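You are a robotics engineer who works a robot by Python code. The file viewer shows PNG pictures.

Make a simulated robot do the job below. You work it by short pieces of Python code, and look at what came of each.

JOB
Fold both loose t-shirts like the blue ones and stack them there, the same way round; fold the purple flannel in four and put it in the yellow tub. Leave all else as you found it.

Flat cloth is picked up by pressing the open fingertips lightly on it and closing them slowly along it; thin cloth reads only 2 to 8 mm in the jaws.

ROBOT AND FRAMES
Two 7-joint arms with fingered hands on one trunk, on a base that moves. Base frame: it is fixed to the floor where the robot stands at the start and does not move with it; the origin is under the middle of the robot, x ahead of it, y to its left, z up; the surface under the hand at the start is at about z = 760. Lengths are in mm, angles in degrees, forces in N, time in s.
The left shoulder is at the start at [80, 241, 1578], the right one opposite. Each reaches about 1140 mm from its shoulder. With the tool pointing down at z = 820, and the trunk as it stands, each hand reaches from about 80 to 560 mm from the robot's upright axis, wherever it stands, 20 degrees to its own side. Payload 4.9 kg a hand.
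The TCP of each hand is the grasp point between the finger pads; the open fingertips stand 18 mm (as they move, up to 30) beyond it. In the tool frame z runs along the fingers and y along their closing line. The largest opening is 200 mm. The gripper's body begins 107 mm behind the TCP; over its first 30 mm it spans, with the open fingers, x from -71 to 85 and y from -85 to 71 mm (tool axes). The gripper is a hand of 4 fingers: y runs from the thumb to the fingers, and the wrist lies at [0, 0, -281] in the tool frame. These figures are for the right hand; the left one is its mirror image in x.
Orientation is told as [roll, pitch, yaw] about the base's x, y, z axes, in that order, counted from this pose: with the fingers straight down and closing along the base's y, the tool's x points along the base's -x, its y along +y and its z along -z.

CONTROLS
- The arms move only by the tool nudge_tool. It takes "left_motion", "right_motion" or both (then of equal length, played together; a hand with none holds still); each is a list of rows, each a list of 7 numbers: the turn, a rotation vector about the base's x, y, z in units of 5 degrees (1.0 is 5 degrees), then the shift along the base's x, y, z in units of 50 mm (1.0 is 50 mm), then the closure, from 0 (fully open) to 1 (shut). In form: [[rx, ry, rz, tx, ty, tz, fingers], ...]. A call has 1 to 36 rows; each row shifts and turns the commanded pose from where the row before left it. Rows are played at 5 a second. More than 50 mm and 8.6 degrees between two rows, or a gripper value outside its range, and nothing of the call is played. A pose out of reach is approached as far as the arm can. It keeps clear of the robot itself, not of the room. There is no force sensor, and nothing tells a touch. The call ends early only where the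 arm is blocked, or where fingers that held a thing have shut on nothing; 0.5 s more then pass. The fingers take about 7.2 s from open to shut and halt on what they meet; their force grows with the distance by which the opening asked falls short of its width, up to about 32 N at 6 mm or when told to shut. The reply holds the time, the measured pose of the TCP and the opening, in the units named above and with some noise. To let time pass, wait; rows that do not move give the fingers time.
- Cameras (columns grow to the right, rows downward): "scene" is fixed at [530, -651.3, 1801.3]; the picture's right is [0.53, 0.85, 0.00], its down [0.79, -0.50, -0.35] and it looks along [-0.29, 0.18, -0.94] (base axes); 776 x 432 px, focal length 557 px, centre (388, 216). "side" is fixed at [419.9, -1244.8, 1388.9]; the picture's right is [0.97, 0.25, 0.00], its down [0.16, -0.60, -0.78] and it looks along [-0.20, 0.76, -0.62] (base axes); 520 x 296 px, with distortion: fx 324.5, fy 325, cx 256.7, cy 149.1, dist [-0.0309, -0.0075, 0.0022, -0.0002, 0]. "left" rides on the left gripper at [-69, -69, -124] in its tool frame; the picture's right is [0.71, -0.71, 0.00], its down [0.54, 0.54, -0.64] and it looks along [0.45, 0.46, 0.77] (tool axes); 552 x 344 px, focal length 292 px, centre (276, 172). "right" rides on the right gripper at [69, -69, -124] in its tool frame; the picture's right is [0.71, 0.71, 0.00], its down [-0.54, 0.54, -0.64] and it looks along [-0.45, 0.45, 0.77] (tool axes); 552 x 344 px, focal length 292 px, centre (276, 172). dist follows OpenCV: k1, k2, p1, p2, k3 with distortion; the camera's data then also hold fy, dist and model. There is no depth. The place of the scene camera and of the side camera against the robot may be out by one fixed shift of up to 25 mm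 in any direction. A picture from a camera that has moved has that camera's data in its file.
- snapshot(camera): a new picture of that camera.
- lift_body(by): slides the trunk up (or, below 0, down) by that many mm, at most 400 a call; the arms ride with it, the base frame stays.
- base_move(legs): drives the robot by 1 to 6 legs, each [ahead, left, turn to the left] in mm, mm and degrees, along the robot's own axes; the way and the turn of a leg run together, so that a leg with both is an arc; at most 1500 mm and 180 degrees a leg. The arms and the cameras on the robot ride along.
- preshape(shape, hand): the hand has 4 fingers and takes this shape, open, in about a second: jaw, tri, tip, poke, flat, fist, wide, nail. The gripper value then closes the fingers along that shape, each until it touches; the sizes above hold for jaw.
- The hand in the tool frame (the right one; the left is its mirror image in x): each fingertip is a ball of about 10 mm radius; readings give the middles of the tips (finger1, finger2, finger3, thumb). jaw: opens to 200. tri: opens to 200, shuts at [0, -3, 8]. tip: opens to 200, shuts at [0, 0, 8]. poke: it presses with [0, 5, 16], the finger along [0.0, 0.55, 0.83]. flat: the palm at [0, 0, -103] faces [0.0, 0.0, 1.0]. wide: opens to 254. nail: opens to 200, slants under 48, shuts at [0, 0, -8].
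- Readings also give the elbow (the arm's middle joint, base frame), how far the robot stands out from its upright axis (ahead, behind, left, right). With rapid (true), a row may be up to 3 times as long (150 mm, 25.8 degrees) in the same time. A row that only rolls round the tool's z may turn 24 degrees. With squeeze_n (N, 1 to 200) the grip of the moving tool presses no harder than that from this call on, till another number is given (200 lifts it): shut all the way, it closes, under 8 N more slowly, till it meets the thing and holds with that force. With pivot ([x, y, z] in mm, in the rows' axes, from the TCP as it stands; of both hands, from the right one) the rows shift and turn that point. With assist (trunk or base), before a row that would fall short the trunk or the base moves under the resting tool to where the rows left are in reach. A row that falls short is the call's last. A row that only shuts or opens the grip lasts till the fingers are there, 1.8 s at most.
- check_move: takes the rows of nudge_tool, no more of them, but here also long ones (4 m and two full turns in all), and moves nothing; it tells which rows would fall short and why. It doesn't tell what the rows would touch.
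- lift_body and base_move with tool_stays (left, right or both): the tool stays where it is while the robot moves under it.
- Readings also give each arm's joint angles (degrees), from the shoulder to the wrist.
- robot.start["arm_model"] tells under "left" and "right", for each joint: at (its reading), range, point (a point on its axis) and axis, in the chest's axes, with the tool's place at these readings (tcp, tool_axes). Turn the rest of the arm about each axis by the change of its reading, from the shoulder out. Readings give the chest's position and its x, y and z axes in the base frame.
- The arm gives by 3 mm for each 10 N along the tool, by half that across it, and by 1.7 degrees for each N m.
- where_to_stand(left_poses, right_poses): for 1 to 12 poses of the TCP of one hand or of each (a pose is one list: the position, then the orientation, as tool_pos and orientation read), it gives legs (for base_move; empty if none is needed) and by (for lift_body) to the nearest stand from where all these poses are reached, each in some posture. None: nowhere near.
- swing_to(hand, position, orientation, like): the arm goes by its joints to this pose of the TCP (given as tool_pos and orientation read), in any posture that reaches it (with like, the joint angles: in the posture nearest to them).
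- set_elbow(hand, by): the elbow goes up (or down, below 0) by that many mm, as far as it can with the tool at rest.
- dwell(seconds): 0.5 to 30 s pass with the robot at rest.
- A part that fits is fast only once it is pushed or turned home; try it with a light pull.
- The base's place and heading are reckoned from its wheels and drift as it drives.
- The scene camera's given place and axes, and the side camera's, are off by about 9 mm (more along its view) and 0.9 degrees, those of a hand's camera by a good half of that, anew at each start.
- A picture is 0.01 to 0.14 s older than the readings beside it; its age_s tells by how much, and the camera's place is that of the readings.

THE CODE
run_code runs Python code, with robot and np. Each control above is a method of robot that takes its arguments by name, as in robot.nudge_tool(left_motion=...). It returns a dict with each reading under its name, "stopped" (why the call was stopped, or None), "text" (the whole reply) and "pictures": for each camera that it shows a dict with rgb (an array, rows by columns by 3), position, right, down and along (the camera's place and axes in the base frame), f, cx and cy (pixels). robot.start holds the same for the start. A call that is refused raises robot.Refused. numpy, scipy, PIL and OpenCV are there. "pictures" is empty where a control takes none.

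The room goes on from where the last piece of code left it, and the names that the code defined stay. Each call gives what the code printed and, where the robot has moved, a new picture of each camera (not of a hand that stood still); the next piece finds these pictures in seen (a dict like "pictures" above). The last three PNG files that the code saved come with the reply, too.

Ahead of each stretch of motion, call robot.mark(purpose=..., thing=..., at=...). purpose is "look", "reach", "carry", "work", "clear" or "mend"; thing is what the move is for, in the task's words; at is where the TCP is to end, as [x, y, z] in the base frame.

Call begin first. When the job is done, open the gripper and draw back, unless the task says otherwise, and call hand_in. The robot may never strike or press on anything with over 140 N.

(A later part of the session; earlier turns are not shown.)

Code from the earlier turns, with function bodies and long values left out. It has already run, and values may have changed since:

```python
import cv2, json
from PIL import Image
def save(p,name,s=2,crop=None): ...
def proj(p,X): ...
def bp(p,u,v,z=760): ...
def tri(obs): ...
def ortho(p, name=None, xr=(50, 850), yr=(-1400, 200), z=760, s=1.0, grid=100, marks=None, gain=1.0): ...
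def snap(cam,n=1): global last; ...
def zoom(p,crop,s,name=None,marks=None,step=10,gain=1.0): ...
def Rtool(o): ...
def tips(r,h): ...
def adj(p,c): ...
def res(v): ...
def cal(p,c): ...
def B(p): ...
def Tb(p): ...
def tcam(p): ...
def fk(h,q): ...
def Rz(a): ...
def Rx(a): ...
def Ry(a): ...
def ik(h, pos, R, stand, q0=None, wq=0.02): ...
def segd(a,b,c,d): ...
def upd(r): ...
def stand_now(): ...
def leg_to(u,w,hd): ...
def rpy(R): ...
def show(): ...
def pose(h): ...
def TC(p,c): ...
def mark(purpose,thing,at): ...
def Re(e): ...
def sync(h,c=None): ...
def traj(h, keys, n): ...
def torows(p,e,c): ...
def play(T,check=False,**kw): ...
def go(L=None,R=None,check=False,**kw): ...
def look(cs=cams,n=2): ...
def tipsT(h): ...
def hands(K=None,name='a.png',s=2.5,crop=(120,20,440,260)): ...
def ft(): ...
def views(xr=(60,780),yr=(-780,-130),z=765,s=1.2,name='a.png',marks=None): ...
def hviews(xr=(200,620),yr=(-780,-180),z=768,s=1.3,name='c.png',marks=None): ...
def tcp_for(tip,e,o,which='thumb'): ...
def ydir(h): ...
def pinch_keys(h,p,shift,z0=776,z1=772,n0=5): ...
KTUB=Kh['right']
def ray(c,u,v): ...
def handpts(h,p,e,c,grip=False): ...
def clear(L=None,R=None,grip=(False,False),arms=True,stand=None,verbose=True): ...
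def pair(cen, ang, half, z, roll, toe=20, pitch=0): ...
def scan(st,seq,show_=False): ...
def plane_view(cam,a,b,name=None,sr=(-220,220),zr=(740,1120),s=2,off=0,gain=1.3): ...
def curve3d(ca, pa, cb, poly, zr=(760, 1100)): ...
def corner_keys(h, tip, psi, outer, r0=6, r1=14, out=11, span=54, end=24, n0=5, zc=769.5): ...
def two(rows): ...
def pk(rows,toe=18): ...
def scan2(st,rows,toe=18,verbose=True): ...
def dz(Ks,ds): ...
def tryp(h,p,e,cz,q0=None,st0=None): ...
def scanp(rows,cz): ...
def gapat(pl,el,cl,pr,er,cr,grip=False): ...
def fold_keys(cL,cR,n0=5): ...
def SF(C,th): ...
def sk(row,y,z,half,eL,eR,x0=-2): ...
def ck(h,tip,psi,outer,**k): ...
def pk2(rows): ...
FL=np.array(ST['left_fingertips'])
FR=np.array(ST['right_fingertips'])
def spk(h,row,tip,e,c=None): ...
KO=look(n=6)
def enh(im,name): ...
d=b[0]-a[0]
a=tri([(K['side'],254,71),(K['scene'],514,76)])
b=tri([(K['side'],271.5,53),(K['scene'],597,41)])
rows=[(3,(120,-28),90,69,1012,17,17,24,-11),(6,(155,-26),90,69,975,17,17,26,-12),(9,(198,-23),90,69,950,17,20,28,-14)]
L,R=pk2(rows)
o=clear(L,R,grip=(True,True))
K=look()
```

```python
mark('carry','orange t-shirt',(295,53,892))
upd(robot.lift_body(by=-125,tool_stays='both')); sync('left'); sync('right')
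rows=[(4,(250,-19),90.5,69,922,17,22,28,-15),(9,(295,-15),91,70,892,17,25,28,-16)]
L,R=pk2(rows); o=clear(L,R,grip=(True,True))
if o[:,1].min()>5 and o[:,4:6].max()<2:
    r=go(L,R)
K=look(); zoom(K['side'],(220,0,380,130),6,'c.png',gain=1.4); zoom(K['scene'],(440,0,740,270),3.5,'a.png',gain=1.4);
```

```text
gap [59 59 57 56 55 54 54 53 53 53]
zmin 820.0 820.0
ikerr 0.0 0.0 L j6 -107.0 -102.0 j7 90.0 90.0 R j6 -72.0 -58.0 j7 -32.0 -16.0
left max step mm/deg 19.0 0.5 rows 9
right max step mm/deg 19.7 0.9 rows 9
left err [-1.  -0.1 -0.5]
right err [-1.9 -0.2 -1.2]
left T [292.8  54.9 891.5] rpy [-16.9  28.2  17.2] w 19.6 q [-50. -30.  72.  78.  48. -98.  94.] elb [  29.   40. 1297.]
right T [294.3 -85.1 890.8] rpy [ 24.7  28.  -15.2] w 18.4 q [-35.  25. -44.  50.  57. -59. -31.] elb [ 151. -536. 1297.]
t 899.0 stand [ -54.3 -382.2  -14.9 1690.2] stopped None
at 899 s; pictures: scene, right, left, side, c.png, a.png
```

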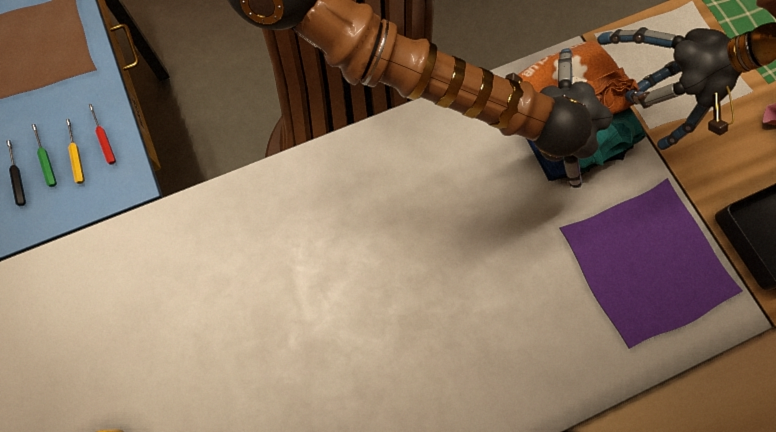

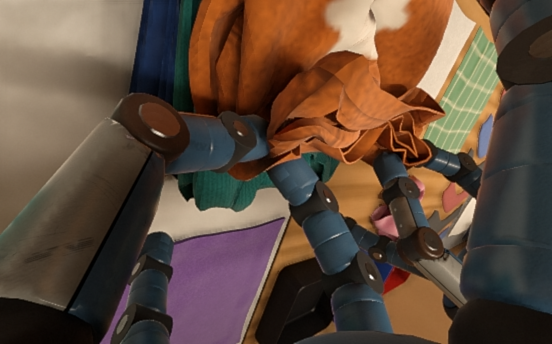

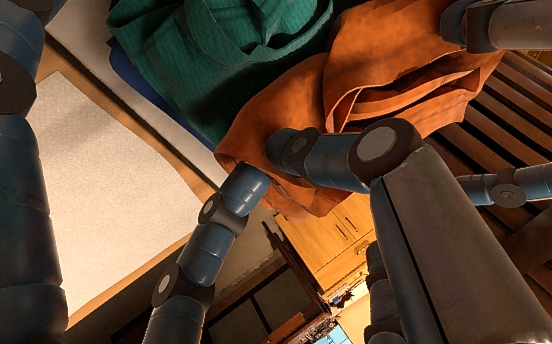

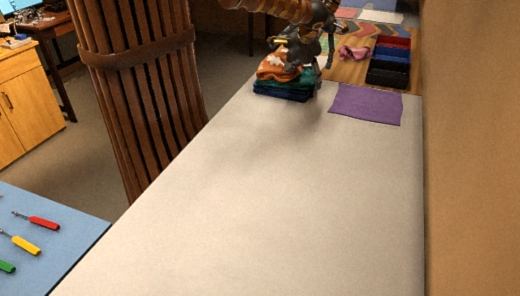

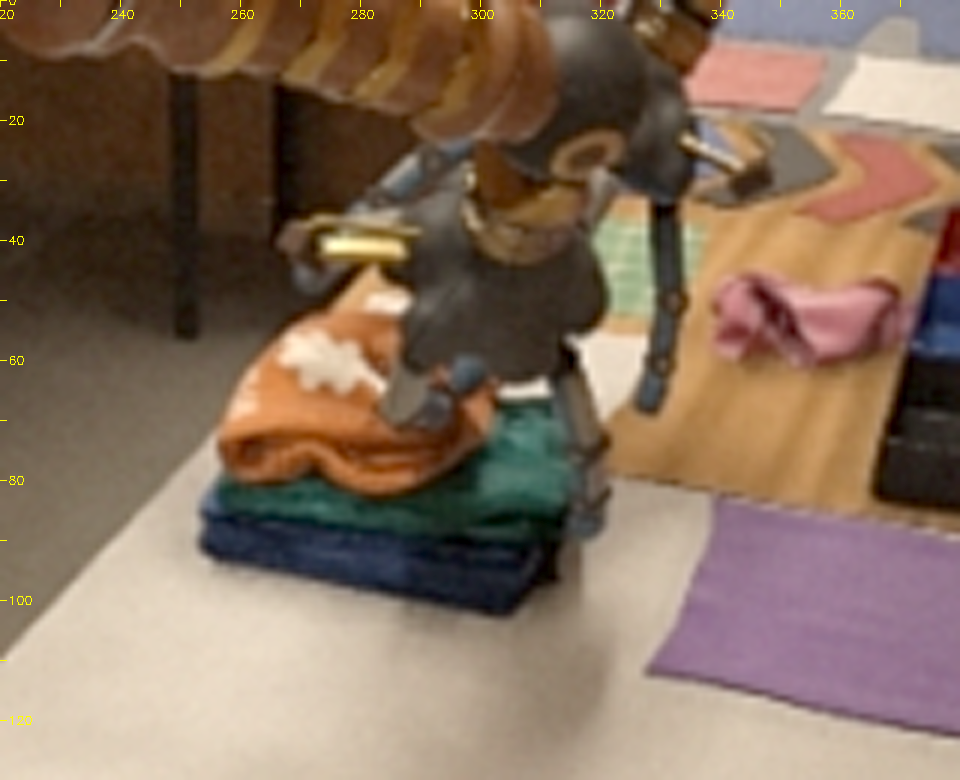

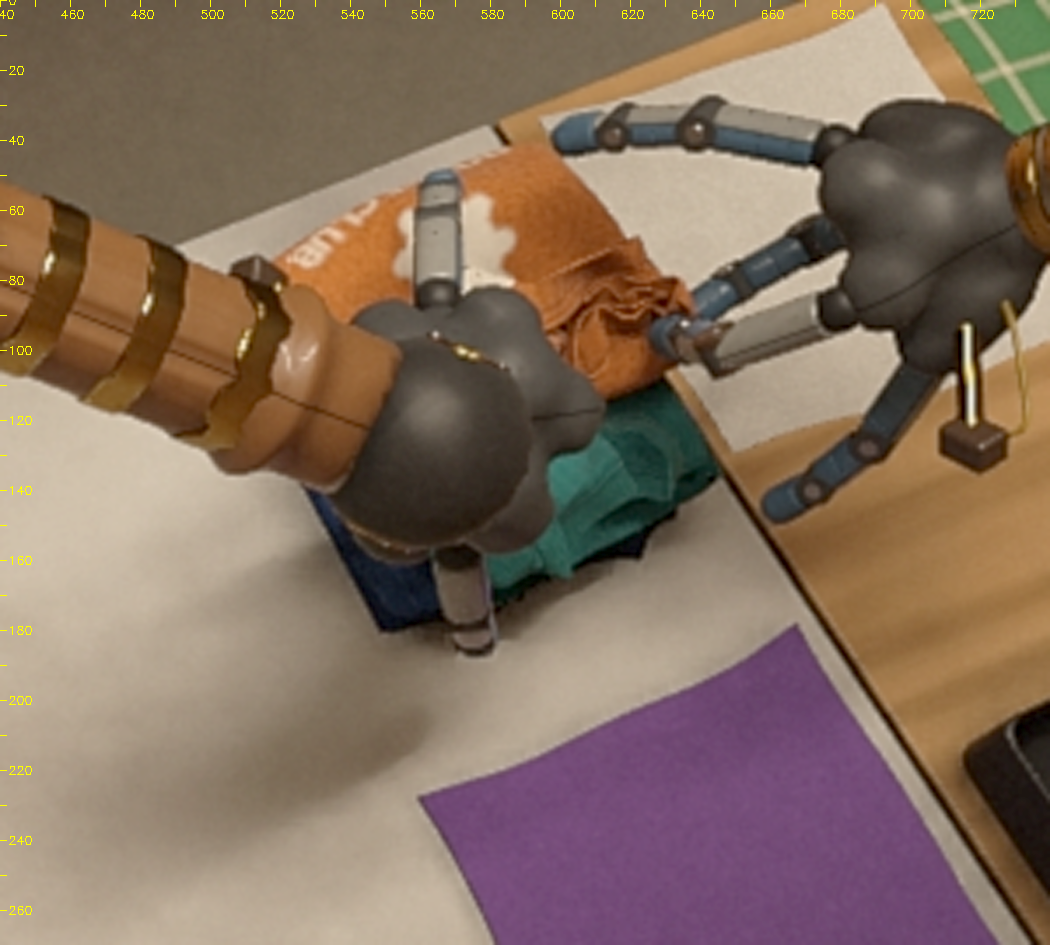

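```python
rows=[(1,(295,-15),91,70,891,17,25,28,-15,0.89),(6,(299,-15),91,59,890,19,25,28,-8,0.76),(12,(342,-12),91,70,908,19,27,22,-8,0.74)]
L,R=pk2(rows); o=clear(L,R,grip=(False,False))
if o[:,1].min()>3 and o[:,4:6].max()<2:
    mark('clear','orange t-shirt',L[-1][1]); r=go(L,R)
K=look(n=3); zoom(K['side'],(240,35,330,110),11,'c.png',gain=1.4,step=5); zoom(K['scene'],(500,20,680,190),6,'a.png',gain=1.4); hands(K,'b.png',s=2.5,crop=(150,0,470,260));
```

```text
gap [56 55 48 37 26 16 10 11 15 20 25 29 30]
zmin 819.0 819.0
ikerr 0.0 0.0 L j6 -99.0 -97.0 j7 88.0 93.0 R j6 -59.0 -58.0 j7 -43.0 -31.0
left max step mm/deg 11.5 1.7 rows 12
right max step mm/deg 11.3 1.8 rows 12
left err [-0.6 -0.4 -0.2]
right err [-0.8  0.3 -1.2]
left T [340.1  57.6 907.8] rpy [-19.2  22.3   9. ] w 52.4 q [-56. -31.  76.  80.  49. -97.  89.] elb [  49.   50. 1301.]
right T [342.4 -81.7 906.8] rpy [26.8 21.9 -6.8] w 51.6 q [-36.  30. -44.  46.  58. -60. -40.] elb [ 183. -518. 1319.]
t 902.2 stand [ -54.3 -382.2  -14.9 1690.2] stopped None
at 903 s; pictures: scene, right, left, side, c.png, a.png, b.png
```

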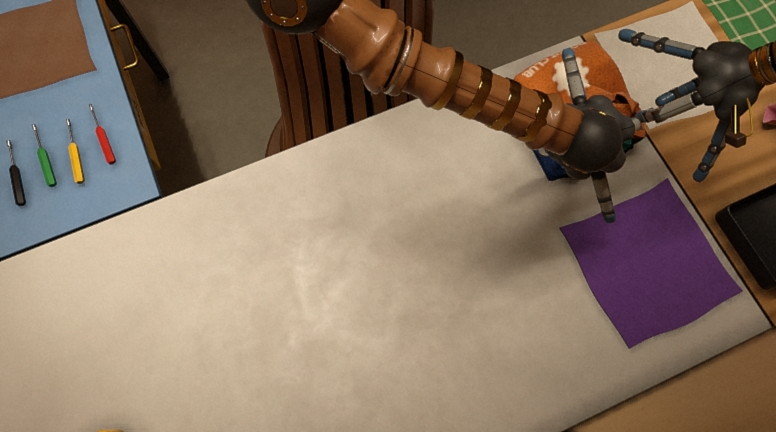

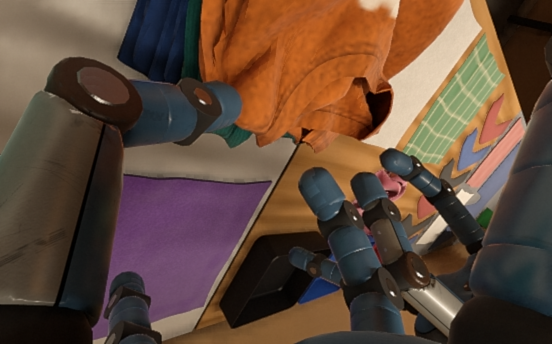

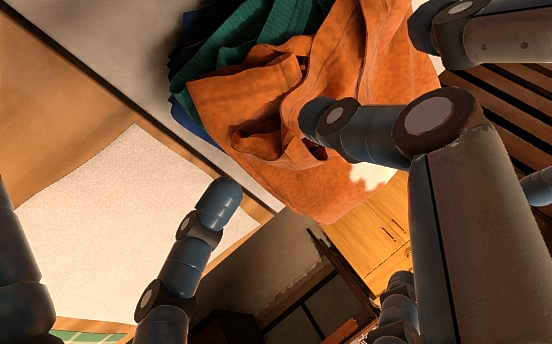

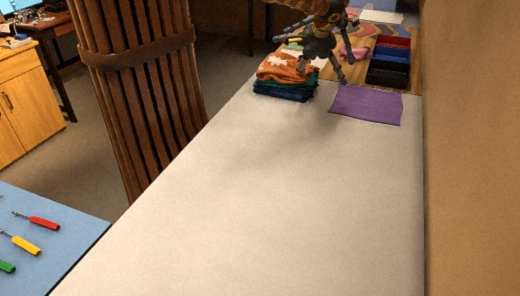

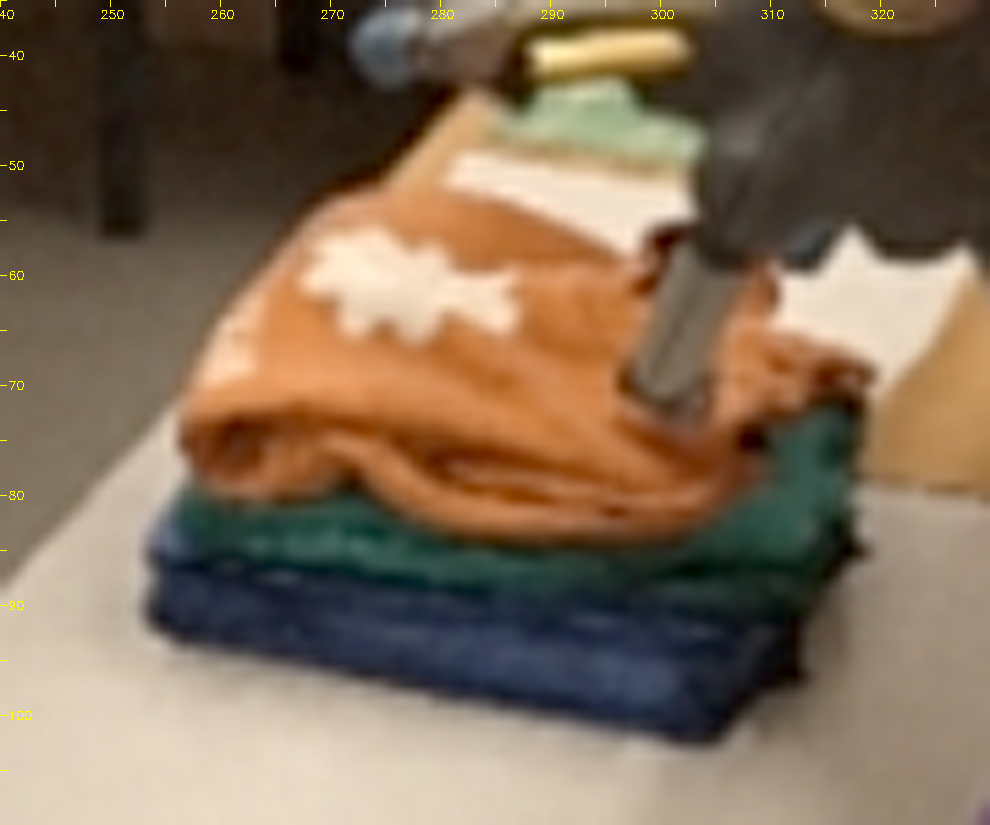

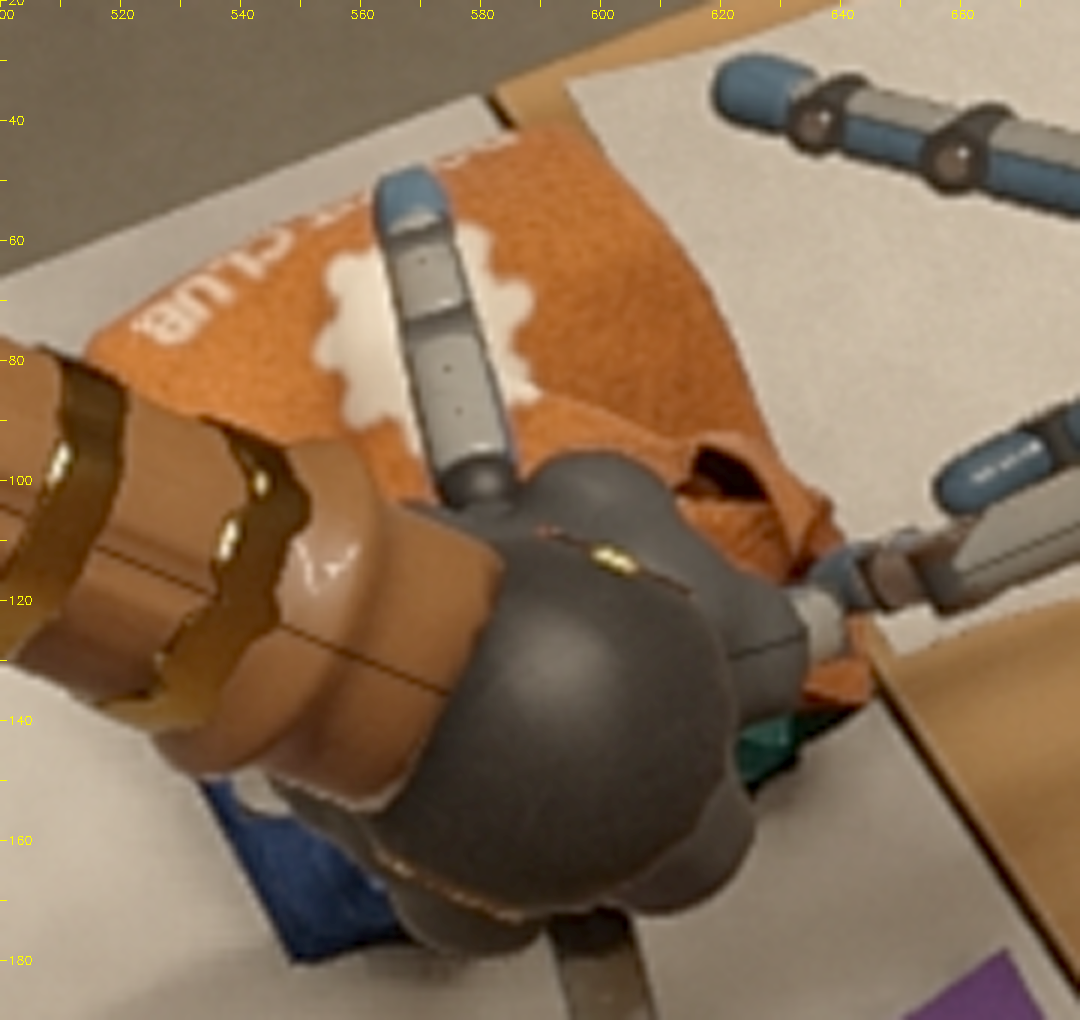

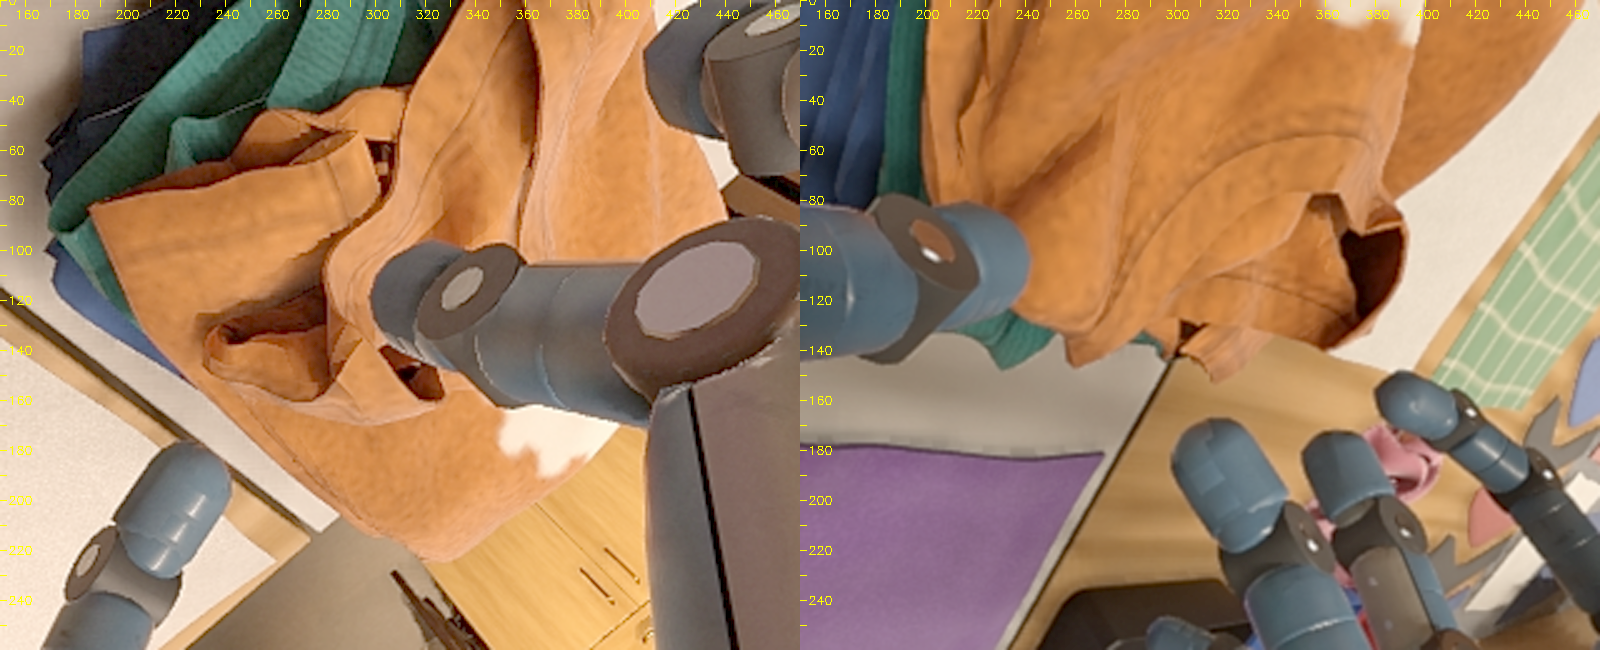

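```python
import inspect
K=look()
show()
hands(K,'a.png',s=1.6,crop=(0,0,552,344))
a=ortho(K['scene'],None,xr=(50,800),yr=(-350,250),z=850,s=1.3,grid=50)
Image.fromarray(a).save('b.png')
Image.fromarray(np.hstack([cv2.resize(K['scene']['rgb'],None,fx=1.3,fy=1.3),cv2.resize(K['side']['rgb'],(int(520*561/296),562))[:562]][:1])).save('c.png')
print(K['side']['rgb'].shape)
```

```text
left T [340.1  57.6 907.8] rpy [-19.2  22.3   9. ] w 52.4 q [-56. -31.  76.  80.  49. -97.  89.] elb [  49.   50. 1301.]
right T [342.4 -81.7 906.8] rpy [26.8 21.9 -6.8] w 51.6 q [-36.  30. -44.  46.  58. -60. -40.] elb [ 183. -518. 1319.]
t 902.2 stand [ -54.3 -382.2  -14.9 1690.2] stopped None
(296, 520, 3)
at 903 s; pictures: a.png, b.png, c.png
```

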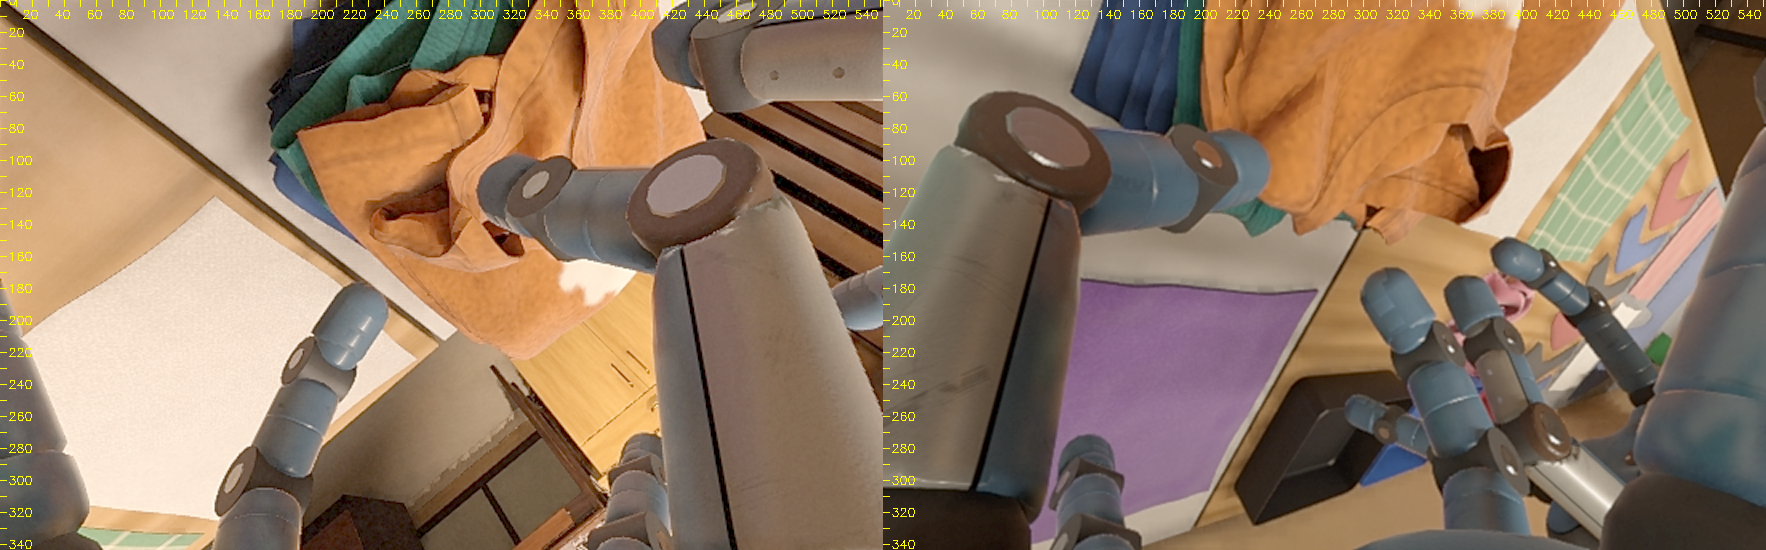

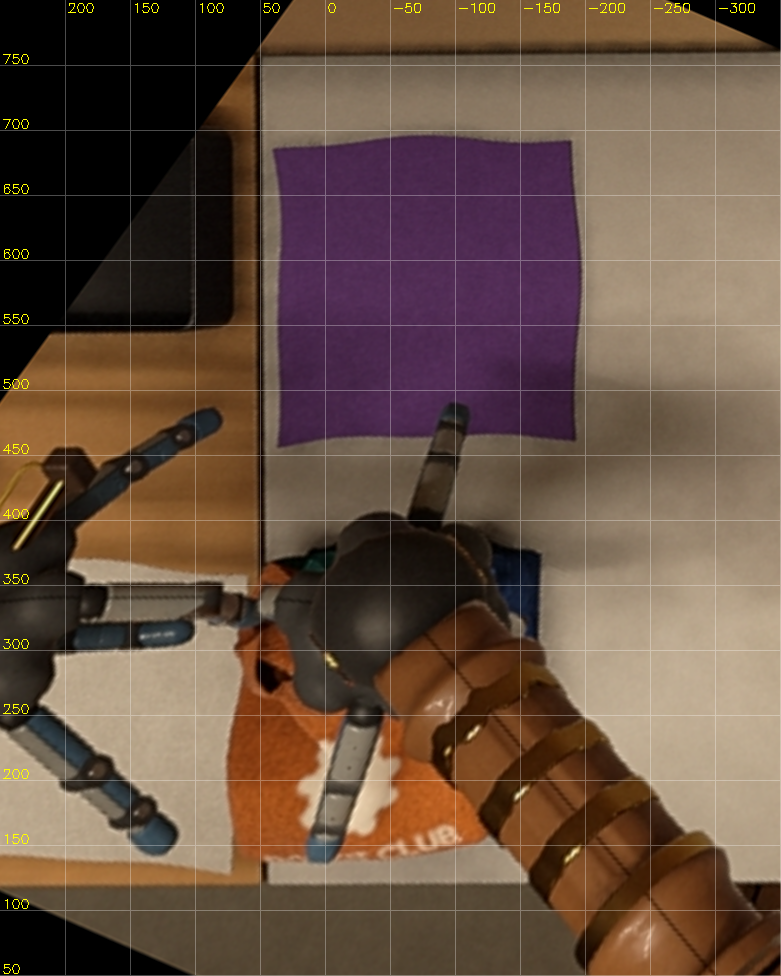

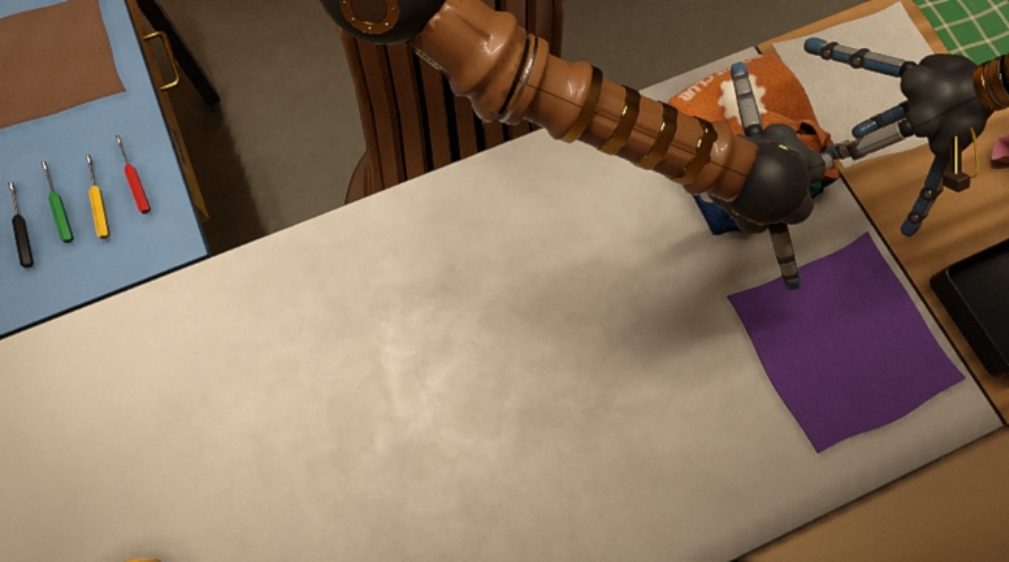

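```python
zoom(K['left'],(160,0,440,240),4,'a.png',gain=1.5)
zoom(K['right'],(100,0,440,200),4,'b.png',gain=1.5)
a=zoom(K['scene'],(490,20,690,200),4.5,gain=1.5)
print(proj(K['side'],np.array([250,0,850.])))
x,y=proj(K['side'],np.array([250,0,850.])).astype(int)
b=zoom(K['side'],(x-45,y-45,x+45,y+45),9,gain=1.5)
Image.fromarray(np.hstack([a,b])).save('c.png')
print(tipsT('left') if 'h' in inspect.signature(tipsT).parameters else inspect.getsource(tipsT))
print(FL,FR)
```

```text
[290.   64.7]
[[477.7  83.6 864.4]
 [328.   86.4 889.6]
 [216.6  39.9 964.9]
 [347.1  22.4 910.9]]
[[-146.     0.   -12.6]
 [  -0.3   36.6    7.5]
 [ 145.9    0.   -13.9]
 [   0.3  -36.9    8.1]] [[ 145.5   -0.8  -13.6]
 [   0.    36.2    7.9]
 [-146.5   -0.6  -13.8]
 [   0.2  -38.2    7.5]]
at 903 s; pictures: a.png, b.png, c.png
```

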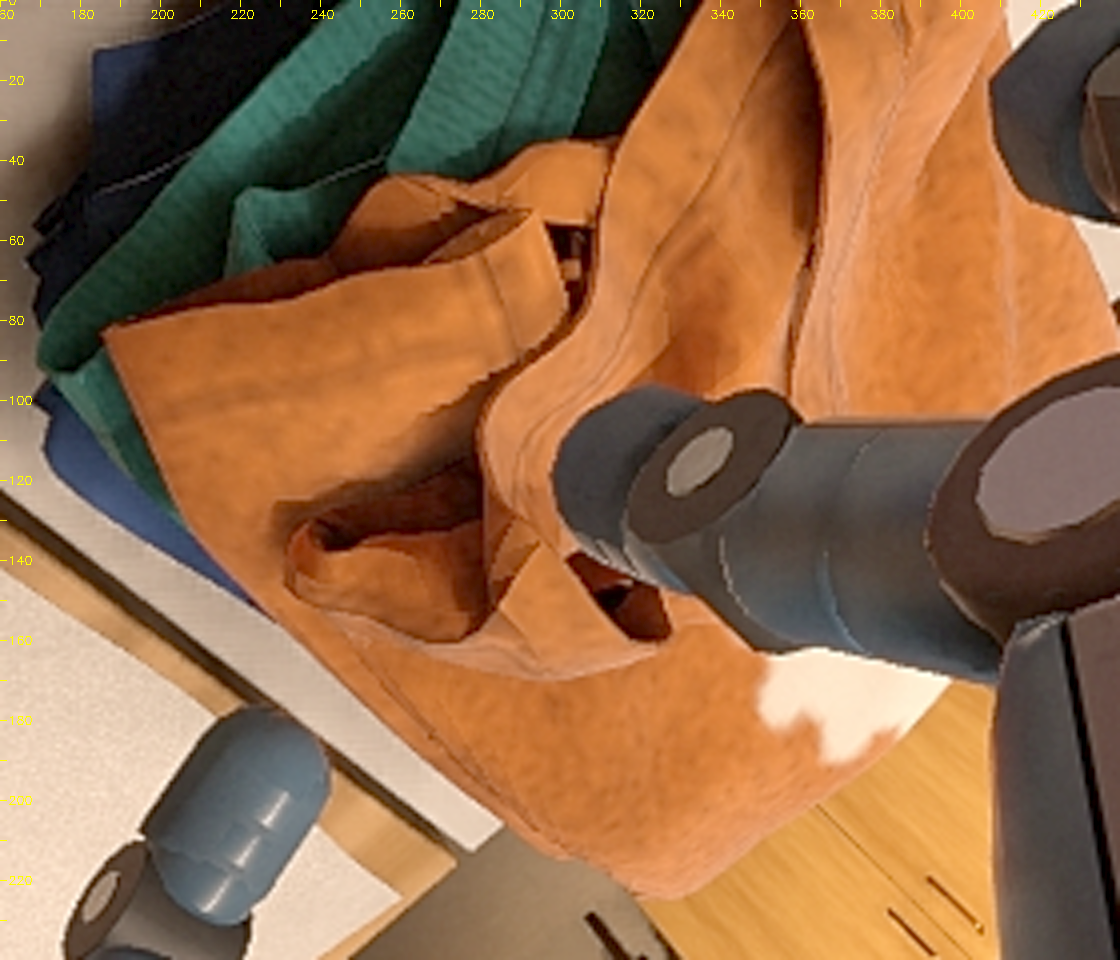

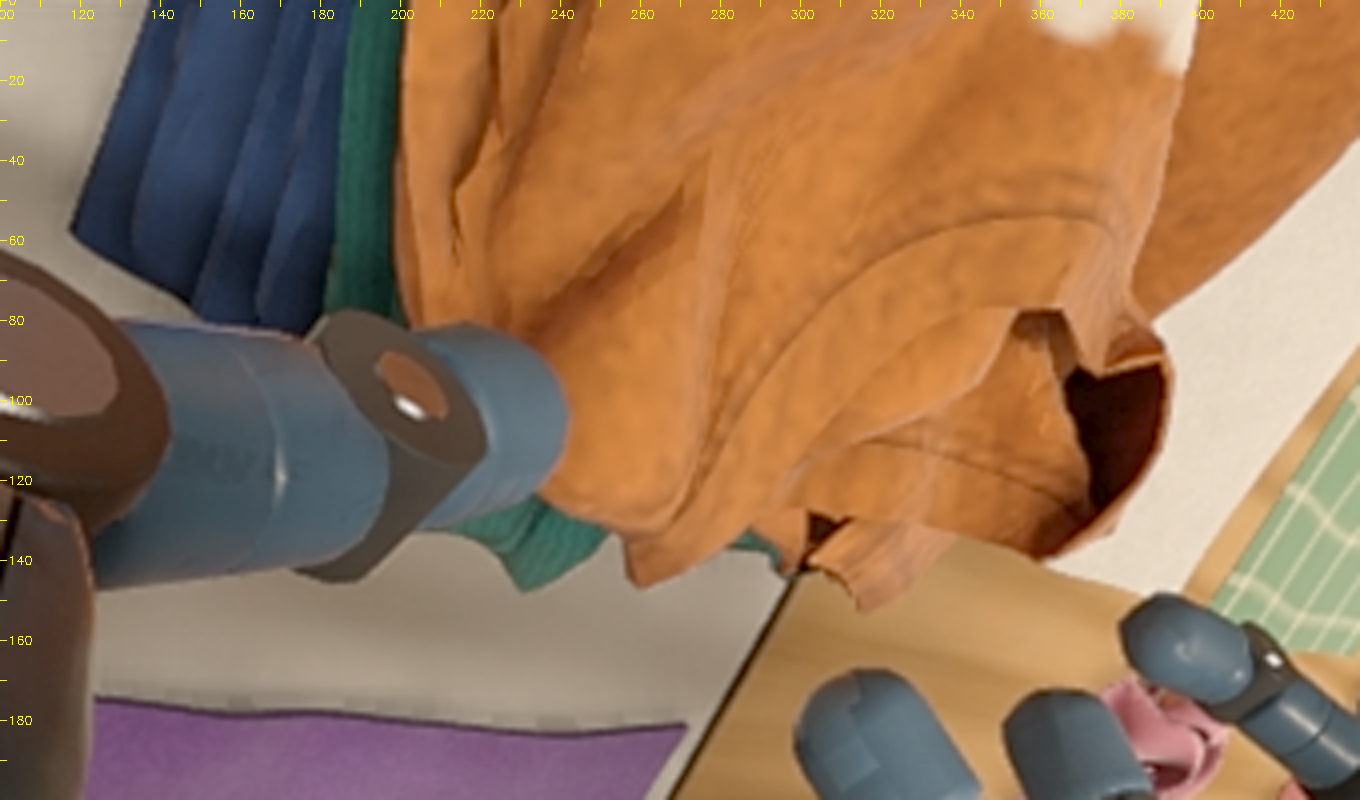

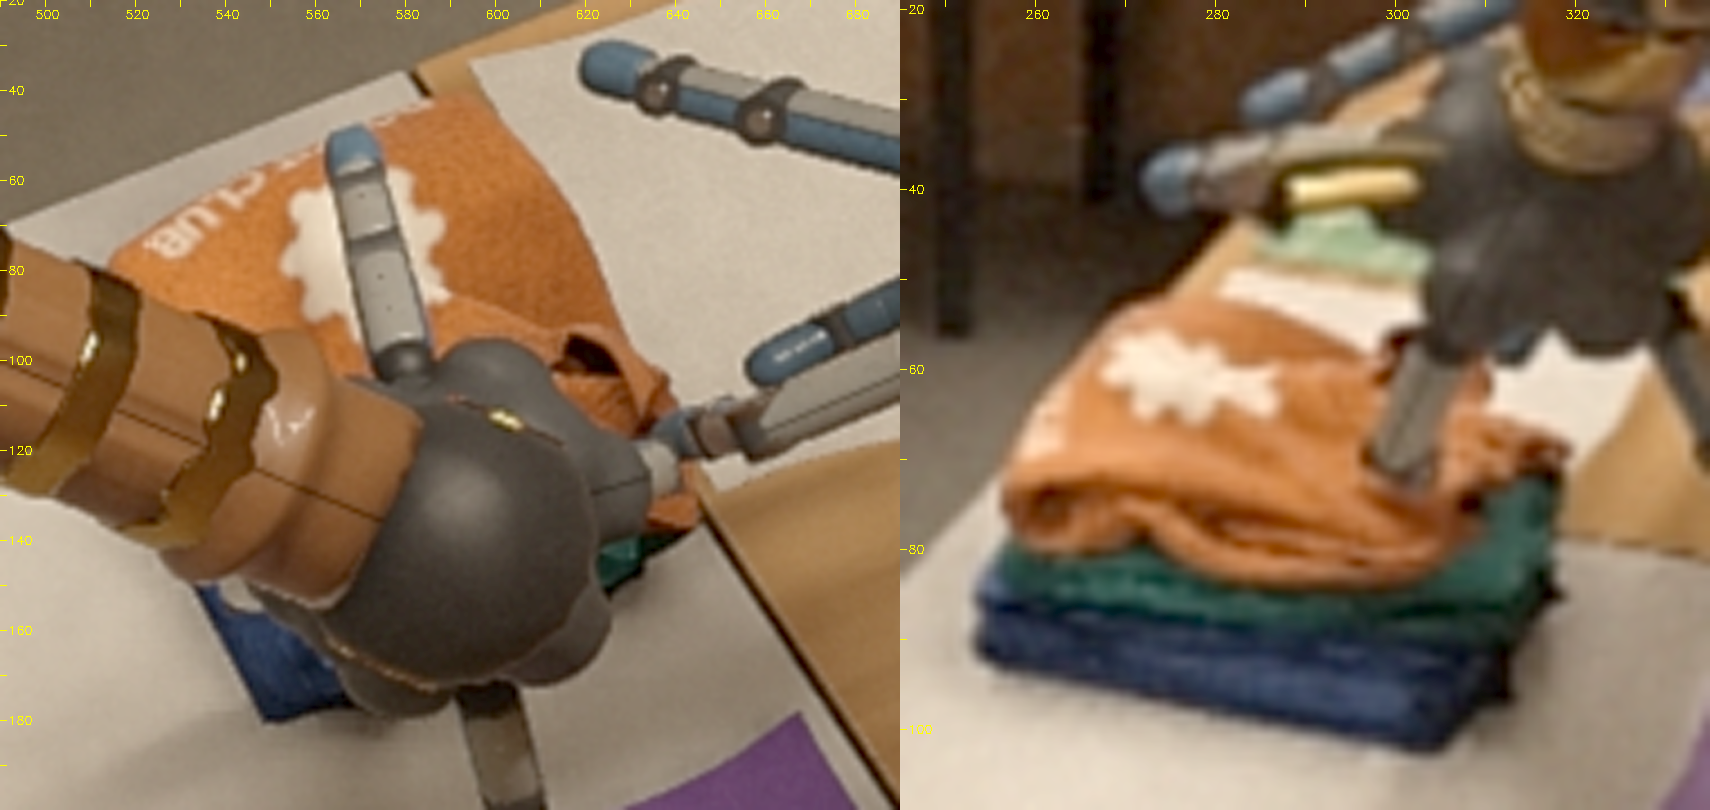

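```python
Lc,Rc,Sc,Sd=K['left'],K['right'],K['scene'],K['side']
for n,o in {'hole':[(Lc,315,150),(Sc,621,99)],'holeR':[(Rc,378,108),(Sc,621,99)],'holeLR':[(Lc,315,150),(Rc,378,105)],
 'hemcorner':[(Lc,186,83),(Sc,644,136)],'hemc2':[(Lc,186,83),(Rc,316,152)],'curl tip':[(Lc,233,143),(Sc,637,103)],'curltipR':[(Lc,233,143),(Rc,361,140)],
 'holeback':[(Lc,327,159),(Sc,616,93)],'holeback2':[(Lc,327,159),(Rc,391,89)],'gear':[(Lc,368,190),(Sc,588,69)],'gear2':[(Lc,350,176),(Sc,589,86)], 'collarRcorner':[(Rc,260,147),(Sd,306,72)]}.items():
    X,r=tri(o); print(n,X.round(),np.round(r,1))
for z in (850,860,870): print(z,bp(Rc,260,147,z).round(),bp(Rc,330,55,z).round(),bp(Rc,365,78,z).round(),bp(Lc,282,110,z).round(),bp(Lc,295,170,z).round())
```

```text
hole [290.  25. 879.] [0.4 0.4]
holeR [293.  20. 886.] [0.6 0.6]
holeLR [291.  26. 881.] [0.1 0.1]
hemcorner [358.  63. 818.] [1. 1.]
hemc2 [362.  62. 826.] [0.6 0.6]
curl tip [299.  72. 835.] [6.5 6.5]
curltipR [327.  66. 861.] [1.7 1.7]
holeback [276.  22. 882.] [0.7 0.7]
holeback2 [277.  23. 884.] [0.3 0.3]
gear [208.   3. 886.] [5.7 5.7]
gear2 [229.   3. 869.] [12.5 12.5]
collarRcorner [342. -72. 873.] [10.6 10.6]
850 [360. -38. 850.] [278. -18. 850.] [277.  35. 850.] [312.  24. 850.] [248.  45. 850.]
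860 [356. -48. 860.] [279. -29. 860.] [278.  21. 860.] [321.  26. 860.] [261.  46. 860.]
870 [352. -58. 870.] [280. -40. 870.] [279.   6. 870.] [331.  27. 870.] [275.  46. 870.]
at 903 s; pictures: none, as the robot has not moved
```

```python
ortho(K['scene'],'a.png',xr=(50,850),yr=(-900,250),z=762,s=1.2,grid=50)
print(type(KTUB), KTUB.keys() if isinstance(KTUB,dict) else None)
Image.fromarray(cv2.resize(K['side']['rgb'],None,fx=2.6,fy=2.6,interpolation=cv2.INTER_CUBIC)).save('b.png')
try:
    p=KTUB['right'] if 'right' in KTUB and isinstance(KTUB['right'],dict) else KTUB
    zoom(p,(0,0,552,344),2.2,'c.png',gain=1.4)
except Exception as e: print(e)
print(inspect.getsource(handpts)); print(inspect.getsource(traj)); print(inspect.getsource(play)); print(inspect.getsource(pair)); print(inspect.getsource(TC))
```

```text
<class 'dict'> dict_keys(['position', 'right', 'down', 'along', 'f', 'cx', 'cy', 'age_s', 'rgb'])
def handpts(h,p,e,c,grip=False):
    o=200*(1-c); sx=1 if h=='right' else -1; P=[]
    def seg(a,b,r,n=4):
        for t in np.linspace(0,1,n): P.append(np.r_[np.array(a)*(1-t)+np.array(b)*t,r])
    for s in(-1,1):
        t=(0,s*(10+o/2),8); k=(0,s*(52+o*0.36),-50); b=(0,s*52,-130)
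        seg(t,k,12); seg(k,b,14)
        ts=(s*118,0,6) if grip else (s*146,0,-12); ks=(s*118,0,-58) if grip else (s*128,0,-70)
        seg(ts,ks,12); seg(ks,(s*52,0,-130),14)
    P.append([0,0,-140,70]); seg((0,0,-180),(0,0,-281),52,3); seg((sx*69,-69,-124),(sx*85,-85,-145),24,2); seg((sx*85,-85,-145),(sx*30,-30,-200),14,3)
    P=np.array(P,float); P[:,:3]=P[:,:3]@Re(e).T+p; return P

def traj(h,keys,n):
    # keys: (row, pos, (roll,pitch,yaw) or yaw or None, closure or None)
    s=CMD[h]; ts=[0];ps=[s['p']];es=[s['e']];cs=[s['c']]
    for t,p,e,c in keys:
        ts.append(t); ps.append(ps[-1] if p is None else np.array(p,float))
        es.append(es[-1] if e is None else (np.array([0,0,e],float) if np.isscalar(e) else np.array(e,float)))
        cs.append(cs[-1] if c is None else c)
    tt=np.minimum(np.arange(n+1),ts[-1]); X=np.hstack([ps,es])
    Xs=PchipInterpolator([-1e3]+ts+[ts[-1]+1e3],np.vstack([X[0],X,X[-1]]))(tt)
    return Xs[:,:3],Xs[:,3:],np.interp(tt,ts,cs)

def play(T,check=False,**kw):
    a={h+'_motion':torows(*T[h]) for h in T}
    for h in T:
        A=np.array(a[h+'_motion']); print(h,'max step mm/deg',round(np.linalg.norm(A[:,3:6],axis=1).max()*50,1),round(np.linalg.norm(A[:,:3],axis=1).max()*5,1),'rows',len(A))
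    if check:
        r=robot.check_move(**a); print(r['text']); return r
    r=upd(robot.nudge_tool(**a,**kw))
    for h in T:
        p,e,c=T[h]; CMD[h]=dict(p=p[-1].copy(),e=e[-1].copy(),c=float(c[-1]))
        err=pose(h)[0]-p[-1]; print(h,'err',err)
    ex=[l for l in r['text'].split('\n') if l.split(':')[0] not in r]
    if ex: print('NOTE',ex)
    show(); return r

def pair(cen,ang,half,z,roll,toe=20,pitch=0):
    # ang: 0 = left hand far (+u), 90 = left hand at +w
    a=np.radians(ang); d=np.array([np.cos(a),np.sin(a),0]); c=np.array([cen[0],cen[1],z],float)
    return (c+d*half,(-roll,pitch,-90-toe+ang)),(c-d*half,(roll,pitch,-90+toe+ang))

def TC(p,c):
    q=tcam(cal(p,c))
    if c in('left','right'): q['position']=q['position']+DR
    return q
at 903 s; pictures: a.png, b.png, c.png
```

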